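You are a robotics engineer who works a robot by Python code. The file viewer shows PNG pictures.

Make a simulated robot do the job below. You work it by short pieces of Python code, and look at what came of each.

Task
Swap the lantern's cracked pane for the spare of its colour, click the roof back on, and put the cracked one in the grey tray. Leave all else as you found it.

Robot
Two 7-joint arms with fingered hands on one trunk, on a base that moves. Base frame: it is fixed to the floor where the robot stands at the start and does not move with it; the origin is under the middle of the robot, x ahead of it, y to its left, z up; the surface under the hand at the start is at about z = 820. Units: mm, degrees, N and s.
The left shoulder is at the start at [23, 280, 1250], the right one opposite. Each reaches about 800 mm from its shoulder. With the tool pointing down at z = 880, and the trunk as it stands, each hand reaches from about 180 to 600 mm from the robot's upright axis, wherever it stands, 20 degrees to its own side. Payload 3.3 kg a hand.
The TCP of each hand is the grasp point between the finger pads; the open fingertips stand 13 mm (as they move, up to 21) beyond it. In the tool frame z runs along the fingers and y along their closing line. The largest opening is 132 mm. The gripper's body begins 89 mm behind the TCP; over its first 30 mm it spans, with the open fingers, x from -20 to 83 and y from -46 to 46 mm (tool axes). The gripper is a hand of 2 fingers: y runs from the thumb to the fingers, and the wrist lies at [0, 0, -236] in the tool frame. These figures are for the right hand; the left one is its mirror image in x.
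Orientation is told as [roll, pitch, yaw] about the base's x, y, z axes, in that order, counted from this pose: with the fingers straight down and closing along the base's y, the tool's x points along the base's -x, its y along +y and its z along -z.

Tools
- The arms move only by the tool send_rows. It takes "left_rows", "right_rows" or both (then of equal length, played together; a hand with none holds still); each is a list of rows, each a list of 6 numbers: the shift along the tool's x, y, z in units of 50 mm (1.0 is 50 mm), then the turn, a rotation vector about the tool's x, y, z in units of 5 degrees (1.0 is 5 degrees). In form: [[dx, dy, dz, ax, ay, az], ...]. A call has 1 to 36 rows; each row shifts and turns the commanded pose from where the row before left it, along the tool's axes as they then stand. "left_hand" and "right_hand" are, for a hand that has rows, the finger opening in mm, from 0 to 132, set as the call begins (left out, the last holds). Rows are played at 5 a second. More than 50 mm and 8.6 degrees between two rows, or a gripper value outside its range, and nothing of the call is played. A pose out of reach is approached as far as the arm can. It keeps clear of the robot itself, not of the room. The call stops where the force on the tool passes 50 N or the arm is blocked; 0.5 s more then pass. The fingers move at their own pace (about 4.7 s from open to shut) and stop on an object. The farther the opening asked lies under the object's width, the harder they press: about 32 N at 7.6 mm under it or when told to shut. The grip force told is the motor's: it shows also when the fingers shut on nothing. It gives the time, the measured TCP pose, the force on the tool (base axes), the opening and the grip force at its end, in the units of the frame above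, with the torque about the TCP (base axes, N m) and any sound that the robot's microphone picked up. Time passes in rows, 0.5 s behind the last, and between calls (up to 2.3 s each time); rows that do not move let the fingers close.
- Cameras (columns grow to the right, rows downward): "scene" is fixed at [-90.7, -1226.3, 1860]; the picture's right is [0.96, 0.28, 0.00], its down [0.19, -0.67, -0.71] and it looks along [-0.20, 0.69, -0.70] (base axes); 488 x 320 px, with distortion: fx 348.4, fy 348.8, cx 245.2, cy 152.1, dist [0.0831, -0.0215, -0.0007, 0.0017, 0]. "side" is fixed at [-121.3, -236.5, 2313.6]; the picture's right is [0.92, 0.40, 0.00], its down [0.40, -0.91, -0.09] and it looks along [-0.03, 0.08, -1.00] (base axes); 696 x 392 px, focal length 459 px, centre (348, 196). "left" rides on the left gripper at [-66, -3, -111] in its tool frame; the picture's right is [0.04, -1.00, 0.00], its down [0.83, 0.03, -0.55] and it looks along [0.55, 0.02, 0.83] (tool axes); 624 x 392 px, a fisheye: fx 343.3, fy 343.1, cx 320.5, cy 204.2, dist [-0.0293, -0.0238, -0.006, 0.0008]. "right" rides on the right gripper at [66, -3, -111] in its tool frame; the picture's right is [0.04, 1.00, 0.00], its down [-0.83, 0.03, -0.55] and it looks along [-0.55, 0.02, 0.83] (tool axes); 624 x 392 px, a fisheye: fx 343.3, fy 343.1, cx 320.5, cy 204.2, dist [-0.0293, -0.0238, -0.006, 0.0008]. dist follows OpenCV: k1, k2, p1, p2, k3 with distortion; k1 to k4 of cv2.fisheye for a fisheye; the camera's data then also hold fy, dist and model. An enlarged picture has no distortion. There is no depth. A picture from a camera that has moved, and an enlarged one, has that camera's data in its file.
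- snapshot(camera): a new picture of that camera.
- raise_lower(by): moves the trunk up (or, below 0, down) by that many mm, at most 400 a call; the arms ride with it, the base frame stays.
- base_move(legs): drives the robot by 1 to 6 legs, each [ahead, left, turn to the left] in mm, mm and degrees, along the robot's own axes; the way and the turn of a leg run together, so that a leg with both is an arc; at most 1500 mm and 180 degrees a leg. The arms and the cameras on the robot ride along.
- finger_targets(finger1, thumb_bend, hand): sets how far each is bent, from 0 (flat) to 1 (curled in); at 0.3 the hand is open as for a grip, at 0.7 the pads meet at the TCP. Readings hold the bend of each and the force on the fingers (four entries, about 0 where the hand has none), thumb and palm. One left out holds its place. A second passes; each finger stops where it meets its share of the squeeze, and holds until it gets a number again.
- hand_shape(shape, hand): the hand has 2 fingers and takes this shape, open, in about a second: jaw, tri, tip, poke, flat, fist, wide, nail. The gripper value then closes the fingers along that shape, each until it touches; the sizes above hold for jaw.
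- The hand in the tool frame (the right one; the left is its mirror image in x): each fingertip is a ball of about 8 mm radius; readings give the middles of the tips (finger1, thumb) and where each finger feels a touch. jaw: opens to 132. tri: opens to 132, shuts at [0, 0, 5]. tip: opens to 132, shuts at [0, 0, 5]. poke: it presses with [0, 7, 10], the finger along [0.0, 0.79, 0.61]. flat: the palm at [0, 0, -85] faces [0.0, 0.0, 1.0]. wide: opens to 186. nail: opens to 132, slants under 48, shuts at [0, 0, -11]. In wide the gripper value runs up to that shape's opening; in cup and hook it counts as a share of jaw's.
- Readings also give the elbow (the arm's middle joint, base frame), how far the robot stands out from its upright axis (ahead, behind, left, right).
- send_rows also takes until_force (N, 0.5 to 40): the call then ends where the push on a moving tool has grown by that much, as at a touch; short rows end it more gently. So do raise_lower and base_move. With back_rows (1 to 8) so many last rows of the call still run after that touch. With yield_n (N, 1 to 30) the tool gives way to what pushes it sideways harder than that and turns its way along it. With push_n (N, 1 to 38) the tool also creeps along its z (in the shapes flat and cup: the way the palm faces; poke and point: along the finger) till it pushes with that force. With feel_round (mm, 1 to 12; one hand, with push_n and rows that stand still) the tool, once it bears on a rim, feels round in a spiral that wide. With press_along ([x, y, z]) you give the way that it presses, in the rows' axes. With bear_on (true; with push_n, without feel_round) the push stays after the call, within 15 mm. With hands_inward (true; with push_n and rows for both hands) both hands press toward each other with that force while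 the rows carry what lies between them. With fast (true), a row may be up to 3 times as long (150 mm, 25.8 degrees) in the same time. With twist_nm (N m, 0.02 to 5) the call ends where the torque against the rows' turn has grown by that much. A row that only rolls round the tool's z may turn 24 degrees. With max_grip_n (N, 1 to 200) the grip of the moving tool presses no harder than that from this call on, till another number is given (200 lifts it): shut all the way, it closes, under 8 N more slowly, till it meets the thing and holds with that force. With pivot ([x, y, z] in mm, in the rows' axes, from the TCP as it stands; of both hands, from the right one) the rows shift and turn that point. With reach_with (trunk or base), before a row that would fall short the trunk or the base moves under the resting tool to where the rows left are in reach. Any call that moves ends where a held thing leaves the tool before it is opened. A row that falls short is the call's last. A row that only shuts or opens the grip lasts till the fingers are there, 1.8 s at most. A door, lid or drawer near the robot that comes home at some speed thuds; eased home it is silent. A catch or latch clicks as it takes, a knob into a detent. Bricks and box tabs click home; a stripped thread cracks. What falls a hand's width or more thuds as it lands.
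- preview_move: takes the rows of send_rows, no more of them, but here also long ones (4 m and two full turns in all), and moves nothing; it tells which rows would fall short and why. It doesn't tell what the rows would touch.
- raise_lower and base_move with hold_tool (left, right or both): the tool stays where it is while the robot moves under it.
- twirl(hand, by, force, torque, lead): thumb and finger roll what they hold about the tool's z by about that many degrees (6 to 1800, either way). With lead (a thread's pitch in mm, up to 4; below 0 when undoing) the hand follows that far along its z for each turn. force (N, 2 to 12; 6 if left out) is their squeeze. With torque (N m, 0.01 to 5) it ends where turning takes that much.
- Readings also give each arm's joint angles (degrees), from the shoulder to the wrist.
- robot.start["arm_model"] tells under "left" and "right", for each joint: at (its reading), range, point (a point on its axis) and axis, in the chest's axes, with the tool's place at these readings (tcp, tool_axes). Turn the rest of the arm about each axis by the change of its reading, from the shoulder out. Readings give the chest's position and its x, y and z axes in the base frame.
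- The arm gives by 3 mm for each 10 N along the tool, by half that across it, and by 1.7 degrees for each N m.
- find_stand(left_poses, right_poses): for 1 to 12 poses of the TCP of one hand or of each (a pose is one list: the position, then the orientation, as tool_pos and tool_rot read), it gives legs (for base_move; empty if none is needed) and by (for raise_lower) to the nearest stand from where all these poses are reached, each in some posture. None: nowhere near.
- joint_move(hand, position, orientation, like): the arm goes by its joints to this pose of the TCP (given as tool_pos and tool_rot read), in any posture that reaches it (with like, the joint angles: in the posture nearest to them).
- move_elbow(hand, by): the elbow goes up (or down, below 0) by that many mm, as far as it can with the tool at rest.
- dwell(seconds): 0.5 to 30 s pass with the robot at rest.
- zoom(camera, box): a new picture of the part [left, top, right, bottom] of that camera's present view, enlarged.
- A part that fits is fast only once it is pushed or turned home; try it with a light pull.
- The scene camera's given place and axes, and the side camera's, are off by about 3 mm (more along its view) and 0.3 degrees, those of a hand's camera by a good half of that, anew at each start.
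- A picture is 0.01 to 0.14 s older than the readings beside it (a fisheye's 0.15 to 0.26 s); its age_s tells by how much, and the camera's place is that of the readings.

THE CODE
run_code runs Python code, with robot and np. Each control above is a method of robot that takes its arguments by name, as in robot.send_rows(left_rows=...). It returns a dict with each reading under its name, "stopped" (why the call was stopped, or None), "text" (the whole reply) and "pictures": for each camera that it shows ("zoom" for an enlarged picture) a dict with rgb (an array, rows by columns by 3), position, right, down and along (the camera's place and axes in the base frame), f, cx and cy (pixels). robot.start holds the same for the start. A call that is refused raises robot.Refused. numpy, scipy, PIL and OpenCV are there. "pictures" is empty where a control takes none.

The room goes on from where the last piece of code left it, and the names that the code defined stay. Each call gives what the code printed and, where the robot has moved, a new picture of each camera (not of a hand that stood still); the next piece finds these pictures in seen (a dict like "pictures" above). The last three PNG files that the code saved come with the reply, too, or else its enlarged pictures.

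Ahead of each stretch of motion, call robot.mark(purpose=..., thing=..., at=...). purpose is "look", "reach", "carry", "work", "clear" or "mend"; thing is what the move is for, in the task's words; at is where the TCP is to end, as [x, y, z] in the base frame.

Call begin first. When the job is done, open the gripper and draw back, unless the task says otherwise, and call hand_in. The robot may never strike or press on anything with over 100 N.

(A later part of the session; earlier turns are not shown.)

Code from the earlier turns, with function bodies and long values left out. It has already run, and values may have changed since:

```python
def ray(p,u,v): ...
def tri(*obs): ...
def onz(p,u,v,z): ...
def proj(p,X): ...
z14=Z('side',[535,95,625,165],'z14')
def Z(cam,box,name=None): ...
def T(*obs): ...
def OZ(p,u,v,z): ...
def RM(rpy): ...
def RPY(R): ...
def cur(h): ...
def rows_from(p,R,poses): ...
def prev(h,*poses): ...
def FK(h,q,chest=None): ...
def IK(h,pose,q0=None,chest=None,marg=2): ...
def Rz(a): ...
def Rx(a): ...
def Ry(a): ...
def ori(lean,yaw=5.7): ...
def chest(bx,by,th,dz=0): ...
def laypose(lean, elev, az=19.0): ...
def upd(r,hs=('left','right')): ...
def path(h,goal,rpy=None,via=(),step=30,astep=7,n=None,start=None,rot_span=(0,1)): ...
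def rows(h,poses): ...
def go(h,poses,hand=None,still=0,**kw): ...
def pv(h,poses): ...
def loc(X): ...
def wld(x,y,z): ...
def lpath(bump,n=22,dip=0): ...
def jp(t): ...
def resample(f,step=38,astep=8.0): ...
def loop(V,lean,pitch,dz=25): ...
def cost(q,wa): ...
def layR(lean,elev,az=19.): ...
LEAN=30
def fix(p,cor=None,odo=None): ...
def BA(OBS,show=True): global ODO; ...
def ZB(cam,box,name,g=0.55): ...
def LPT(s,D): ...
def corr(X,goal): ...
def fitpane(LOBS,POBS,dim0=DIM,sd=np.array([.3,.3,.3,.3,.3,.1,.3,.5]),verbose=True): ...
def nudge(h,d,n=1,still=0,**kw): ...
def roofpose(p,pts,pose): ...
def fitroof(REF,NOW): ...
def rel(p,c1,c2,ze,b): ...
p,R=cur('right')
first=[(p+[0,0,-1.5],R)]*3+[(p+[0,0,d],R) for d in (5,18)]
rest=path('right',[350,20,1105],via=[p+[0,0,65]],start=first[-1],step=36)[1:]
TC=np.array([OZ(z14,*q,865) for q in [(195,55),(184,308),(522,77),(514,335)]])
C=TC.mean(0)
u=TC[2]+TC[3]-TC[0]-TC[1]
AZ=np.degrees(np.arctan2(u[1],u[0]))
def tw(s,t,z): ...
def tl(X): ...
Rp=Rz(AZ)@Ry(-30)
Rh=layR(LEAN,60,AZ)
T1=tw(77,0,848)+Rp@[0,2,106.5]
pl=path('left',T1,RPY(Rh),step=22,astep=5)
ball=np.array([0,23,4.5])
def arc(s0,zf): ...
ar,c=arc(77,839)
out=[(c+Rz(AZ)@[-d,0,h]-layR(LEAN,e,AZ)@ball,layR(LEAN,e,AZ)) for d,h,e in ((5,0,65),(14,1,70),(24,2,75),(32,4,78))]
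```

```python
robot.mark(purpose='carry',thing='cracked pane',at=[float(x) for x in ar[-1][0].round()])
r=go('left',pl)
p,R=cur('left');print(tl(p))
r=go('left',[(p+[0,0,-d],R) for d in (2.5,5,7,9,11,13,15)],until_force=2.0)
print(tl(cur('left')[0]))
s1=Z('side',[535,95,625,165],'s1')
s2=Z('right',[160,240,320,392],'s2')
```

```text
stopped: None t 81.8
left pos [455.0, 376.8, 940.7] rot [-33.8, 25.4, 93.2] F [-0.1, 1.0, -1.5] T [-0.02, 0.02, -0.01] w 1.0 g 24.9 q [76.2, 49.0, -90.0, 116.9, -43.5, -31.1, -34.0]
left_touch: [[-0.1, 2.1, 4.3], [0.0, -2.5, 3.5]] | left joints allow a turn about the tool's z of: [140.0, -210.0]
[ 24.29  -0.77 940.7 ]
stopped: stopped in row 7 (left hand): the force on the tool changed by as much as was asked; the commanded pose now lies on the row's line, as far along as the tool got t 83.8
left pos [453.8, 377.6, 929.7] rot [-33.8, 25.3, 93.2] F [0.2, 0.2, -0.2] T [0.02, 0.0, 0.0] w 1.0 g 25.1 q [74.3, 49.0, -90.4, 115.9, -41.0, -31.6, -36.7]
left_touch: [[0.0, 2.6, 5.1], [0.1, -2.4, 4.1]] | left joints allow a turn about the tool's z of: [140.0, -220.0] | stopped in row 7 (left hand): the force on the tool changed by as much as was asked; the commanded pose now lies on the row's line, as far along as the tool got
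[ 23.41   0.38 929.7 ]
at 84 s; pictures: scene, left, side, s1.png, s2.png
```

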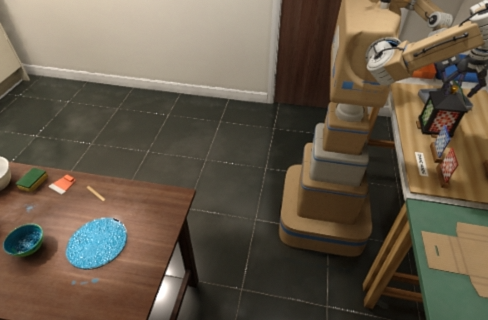

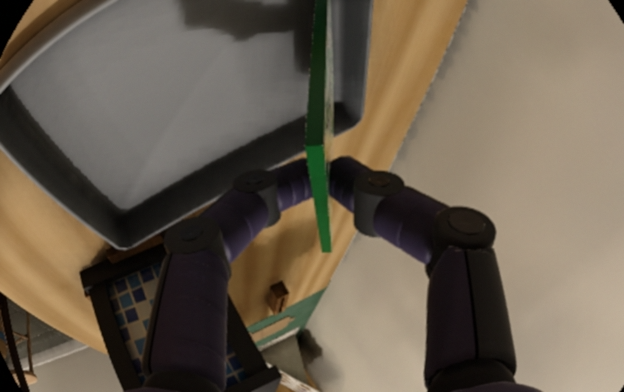

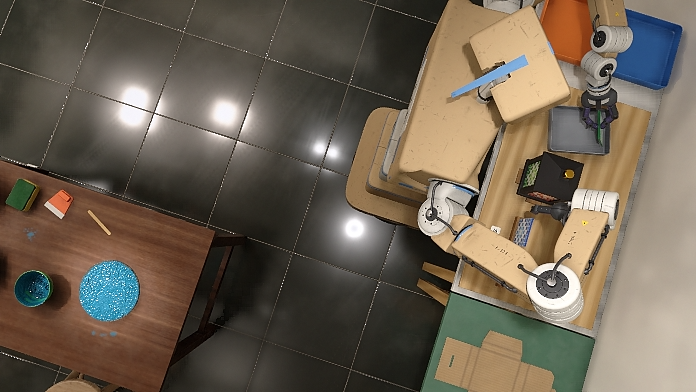

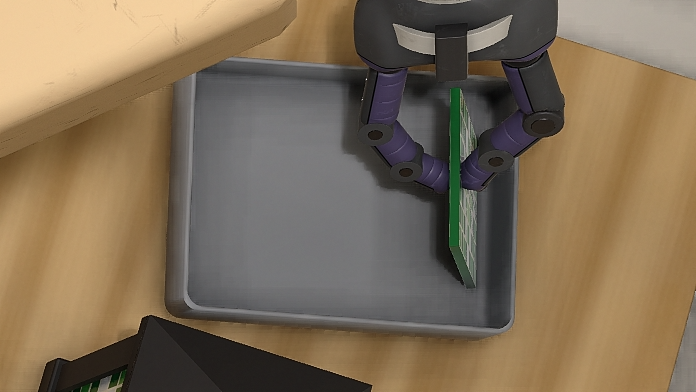

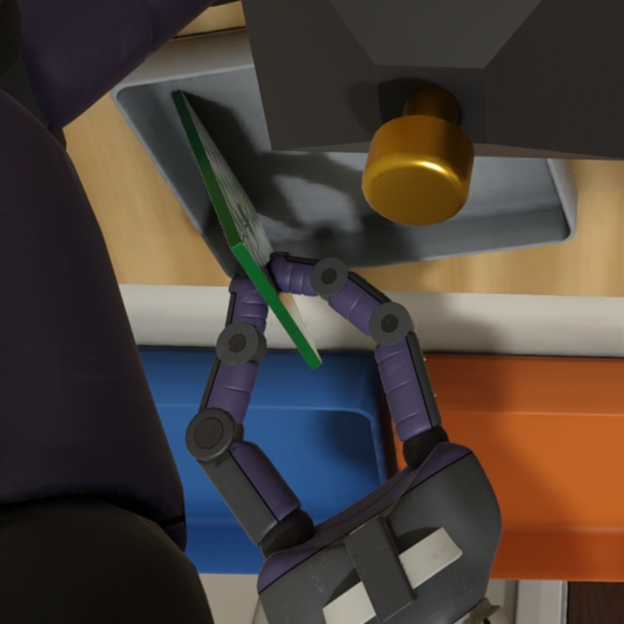

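```python
p,R=cur('left');B=p-Rp@[0,2,106.5];print(tl(B))
ar=[]
for a,y,rad in ((60,7.3,102.6),(58,10,102.6),(55,13,102.6),(51,16,102.6),(46,19,102.6),(40,22,103),(33,23,103),(26,23,103.5),(20,23,104),(15,23,104),(12.5,23,104)):
    c=B+Rz(AZ)@Ry(-(90-a))@[-min(9.5,y),0,rad]
    ar.append((c-R@[0,y,4.5],R))
print([tl(q[0]).round() for q in ar],tl(c))
r=go('left',ar,hand=30)
s1=Z('side',[535,95,625,165],'s1')
s2=Z('left',[150,20,470,300],'s2')
```

```text
[ 76.66  -1.62 837.47]
[array([ 23.,   1., 930.]), array([ 21.,   1., 928.]), array([ 19.,   1., 926.]), array([ 17.,   1., 923.]), array([ 13.,   1., 918.]), array([  9.,   1., 911.]), array([  3.,   1., 901.]), array([ -3.,   1., 889.]), array([ -6.,   1., 879.]), array([ -8.,   1., 870.]), array([ -9.,   1., 866.])] [-26.93  -1.62 850.7 ]
stopped: None t 88.6
left pos [420.9, 366.9, 865.9] rot [-33.9, 25.5, 93.1] F [-0.4, -0.3, -0.3] T [0.0, 0.0, -0.01] w 29.7 g 0.1 q [62.3, 48.8, -94.1, 115.2, -25.5, -38.3, -49.6]
left_touch: [[2.4, 20.3, -0.1], -] | left joints allow a turn about the tool's z of: [130.0, -260.0]
at 89 s; pictures: scene, left, side, s1.png, s2.png
```

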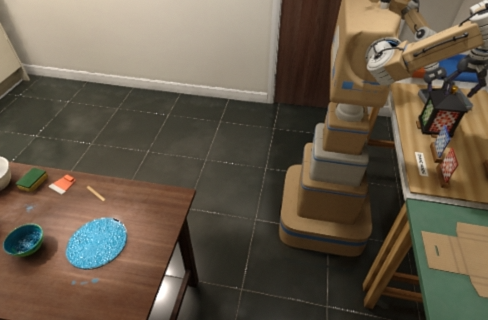

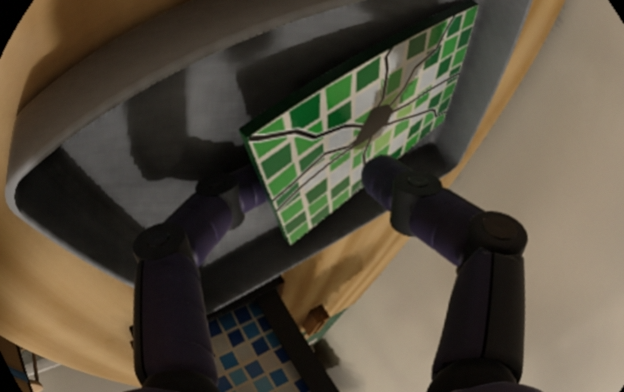

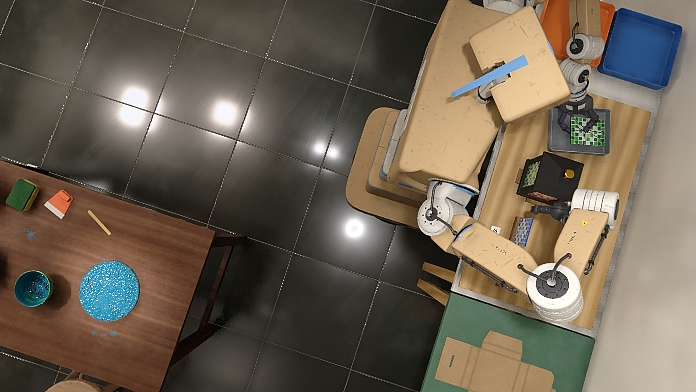

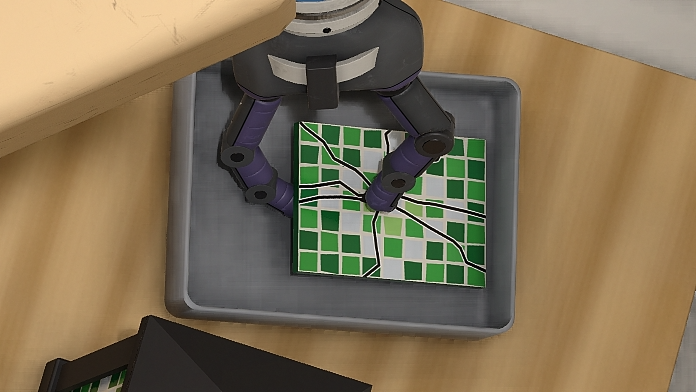

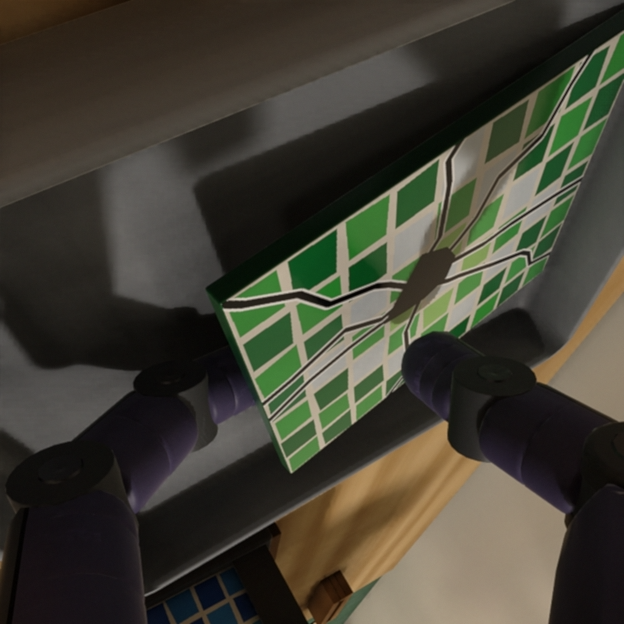

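```python
p,R=cur('left');c=p+R@[0,23,4.5]
out=[]
for d,h,e,y in ((2,0,64,25.5),(8,1,68,28),(16,1,72,30.5),(25,2,75,33),(32,3,77,35.5),(35,3,78,35.5)):
    Q=Rz(AZ)@Ry(e-60)@Rz(-AZ)@R
    out.append((c+Rz(AZ)@[-d,0,h]-Q@[0,y,4.5],Q))
robot.mark(purpose='clear',thing='cracked pane',at=[float(x) for x in out[-1][0].round()])
if pv('left',out):
    r=go('left',out,hand=55)
    s1=Z('side',[535,95,625,165],'s1')
```

```text
every row is in reach
left fingertips at the last pose, as now bent (base frame): [[386.0, 353.0, 856.0], [428.0, 368.0, 867.0]]
stopped: None t 90.2
left pos [405.3, 362.4, 866.0] rot [-13.9, 29.1, 102.3] F [-0.7, 0.7, 0.3] T [0.03, 0.02, 0.02] w 55.9 g 0.1 q [69.0, 46.3, -90.4, 108.1, -45.1, -18.0, -31.2]
left joints allow a turn about the tool's z of: [150.0, -210.0]
at 90 s; pictures: scene, left, side, s1.png
```

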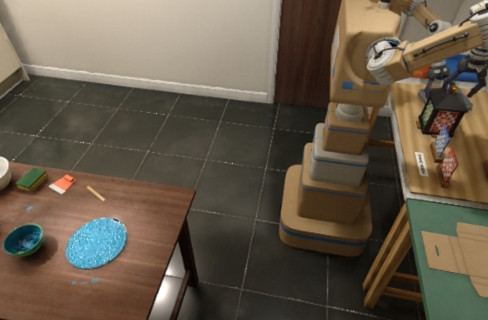

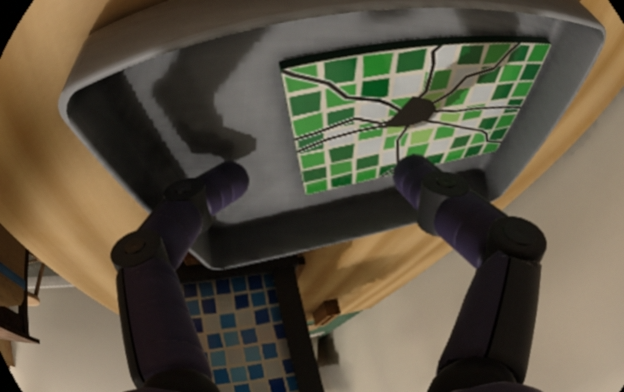

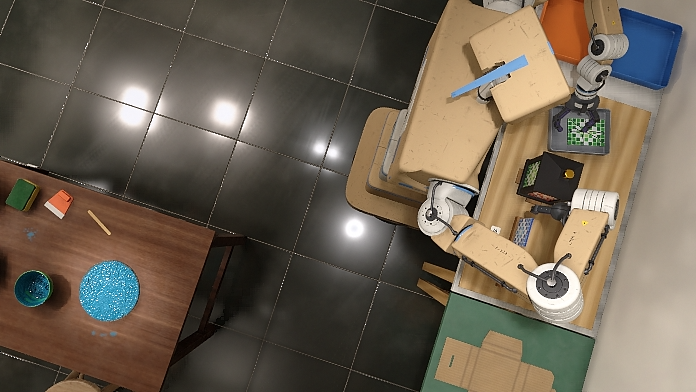

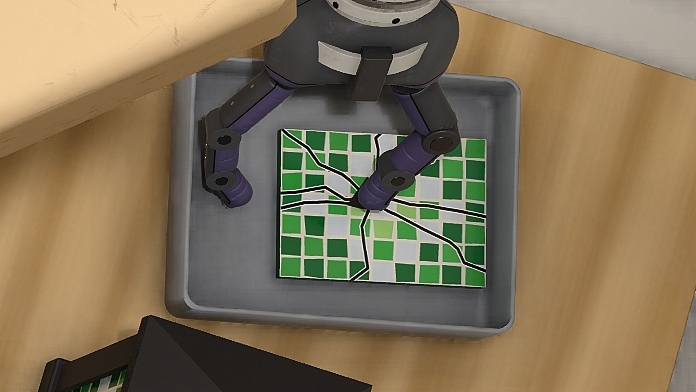

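```python
p,R=cur('left')
ps=path('left',[385,420,1050],via=[p+[0,0,110]],step=38)
if pv('left',ps):
    robot.mark(purpose='clear',thing='cracked pane',at=[385,420,1050])
    r=go('left',ps)
t1=Z('side',[470,90,660,310],'t1')
t2=Z('scene',[418,78,478,140],'t2')
t3=Z('side',[535,145,600,210],'t3')
```

```text
every row is in reach
left fingertips at the last pose, as now bent (base frame): [[354.0, 406.0, 1037.0], [420.0, 429.0, 1053.0]]
stopped: None t 92.1
left pos [385.7, 420.1, 1048.1] rot [-13.9, 29.1, 102.3] F [1.3, 0.9, 0.1] T [0.02, -0.02, 0.0] w 55.4 g 0.2 q [94.8, 59.4, -79.2, 123.1, -68.9, 4.6, -13.1]
left joints allow a turn about the tool's z of: [160.0, -180.0]
at 92 s; pictures: scene, left, side, t1.png, t2.png, t3.png
```

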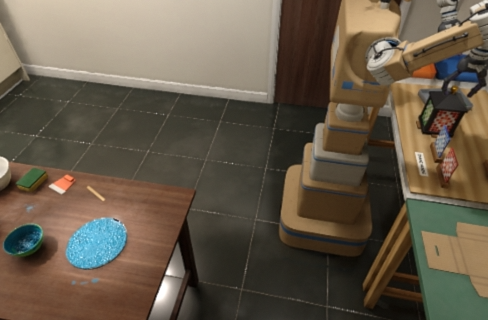

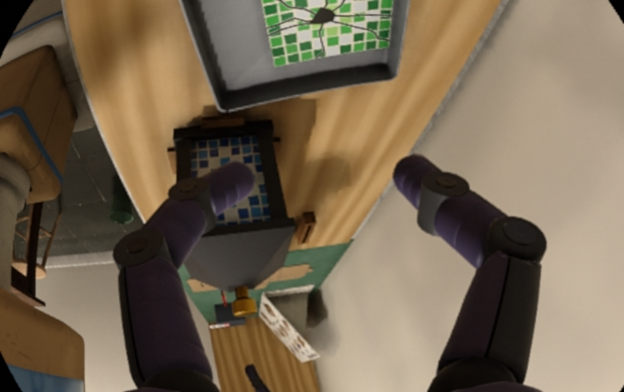

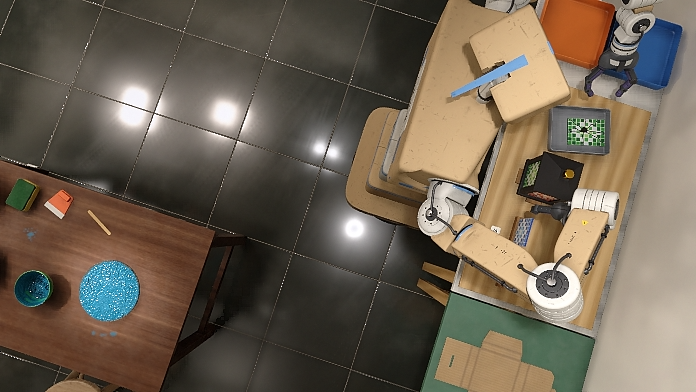

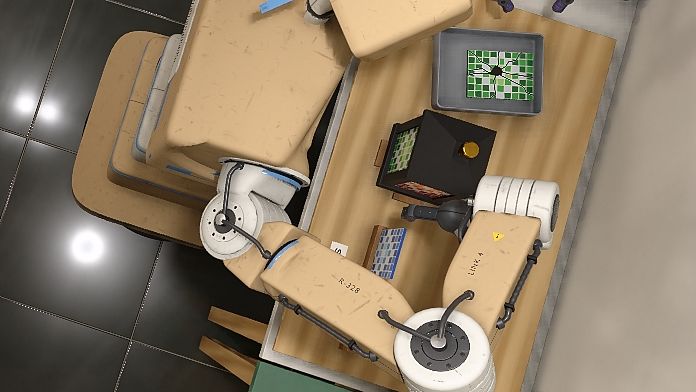

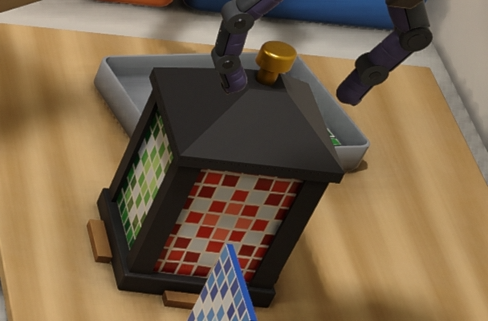

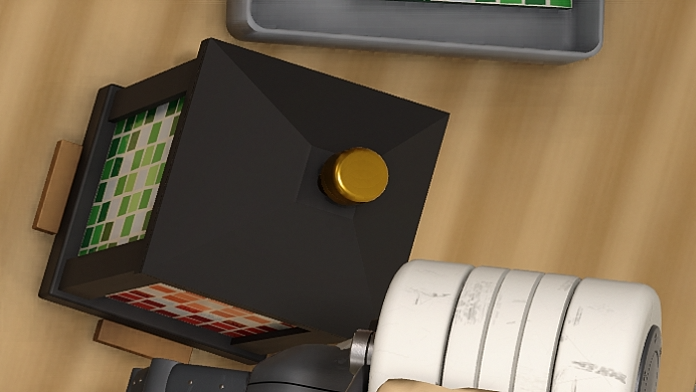

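Request:
hand_in()

```text
Handed in.
```

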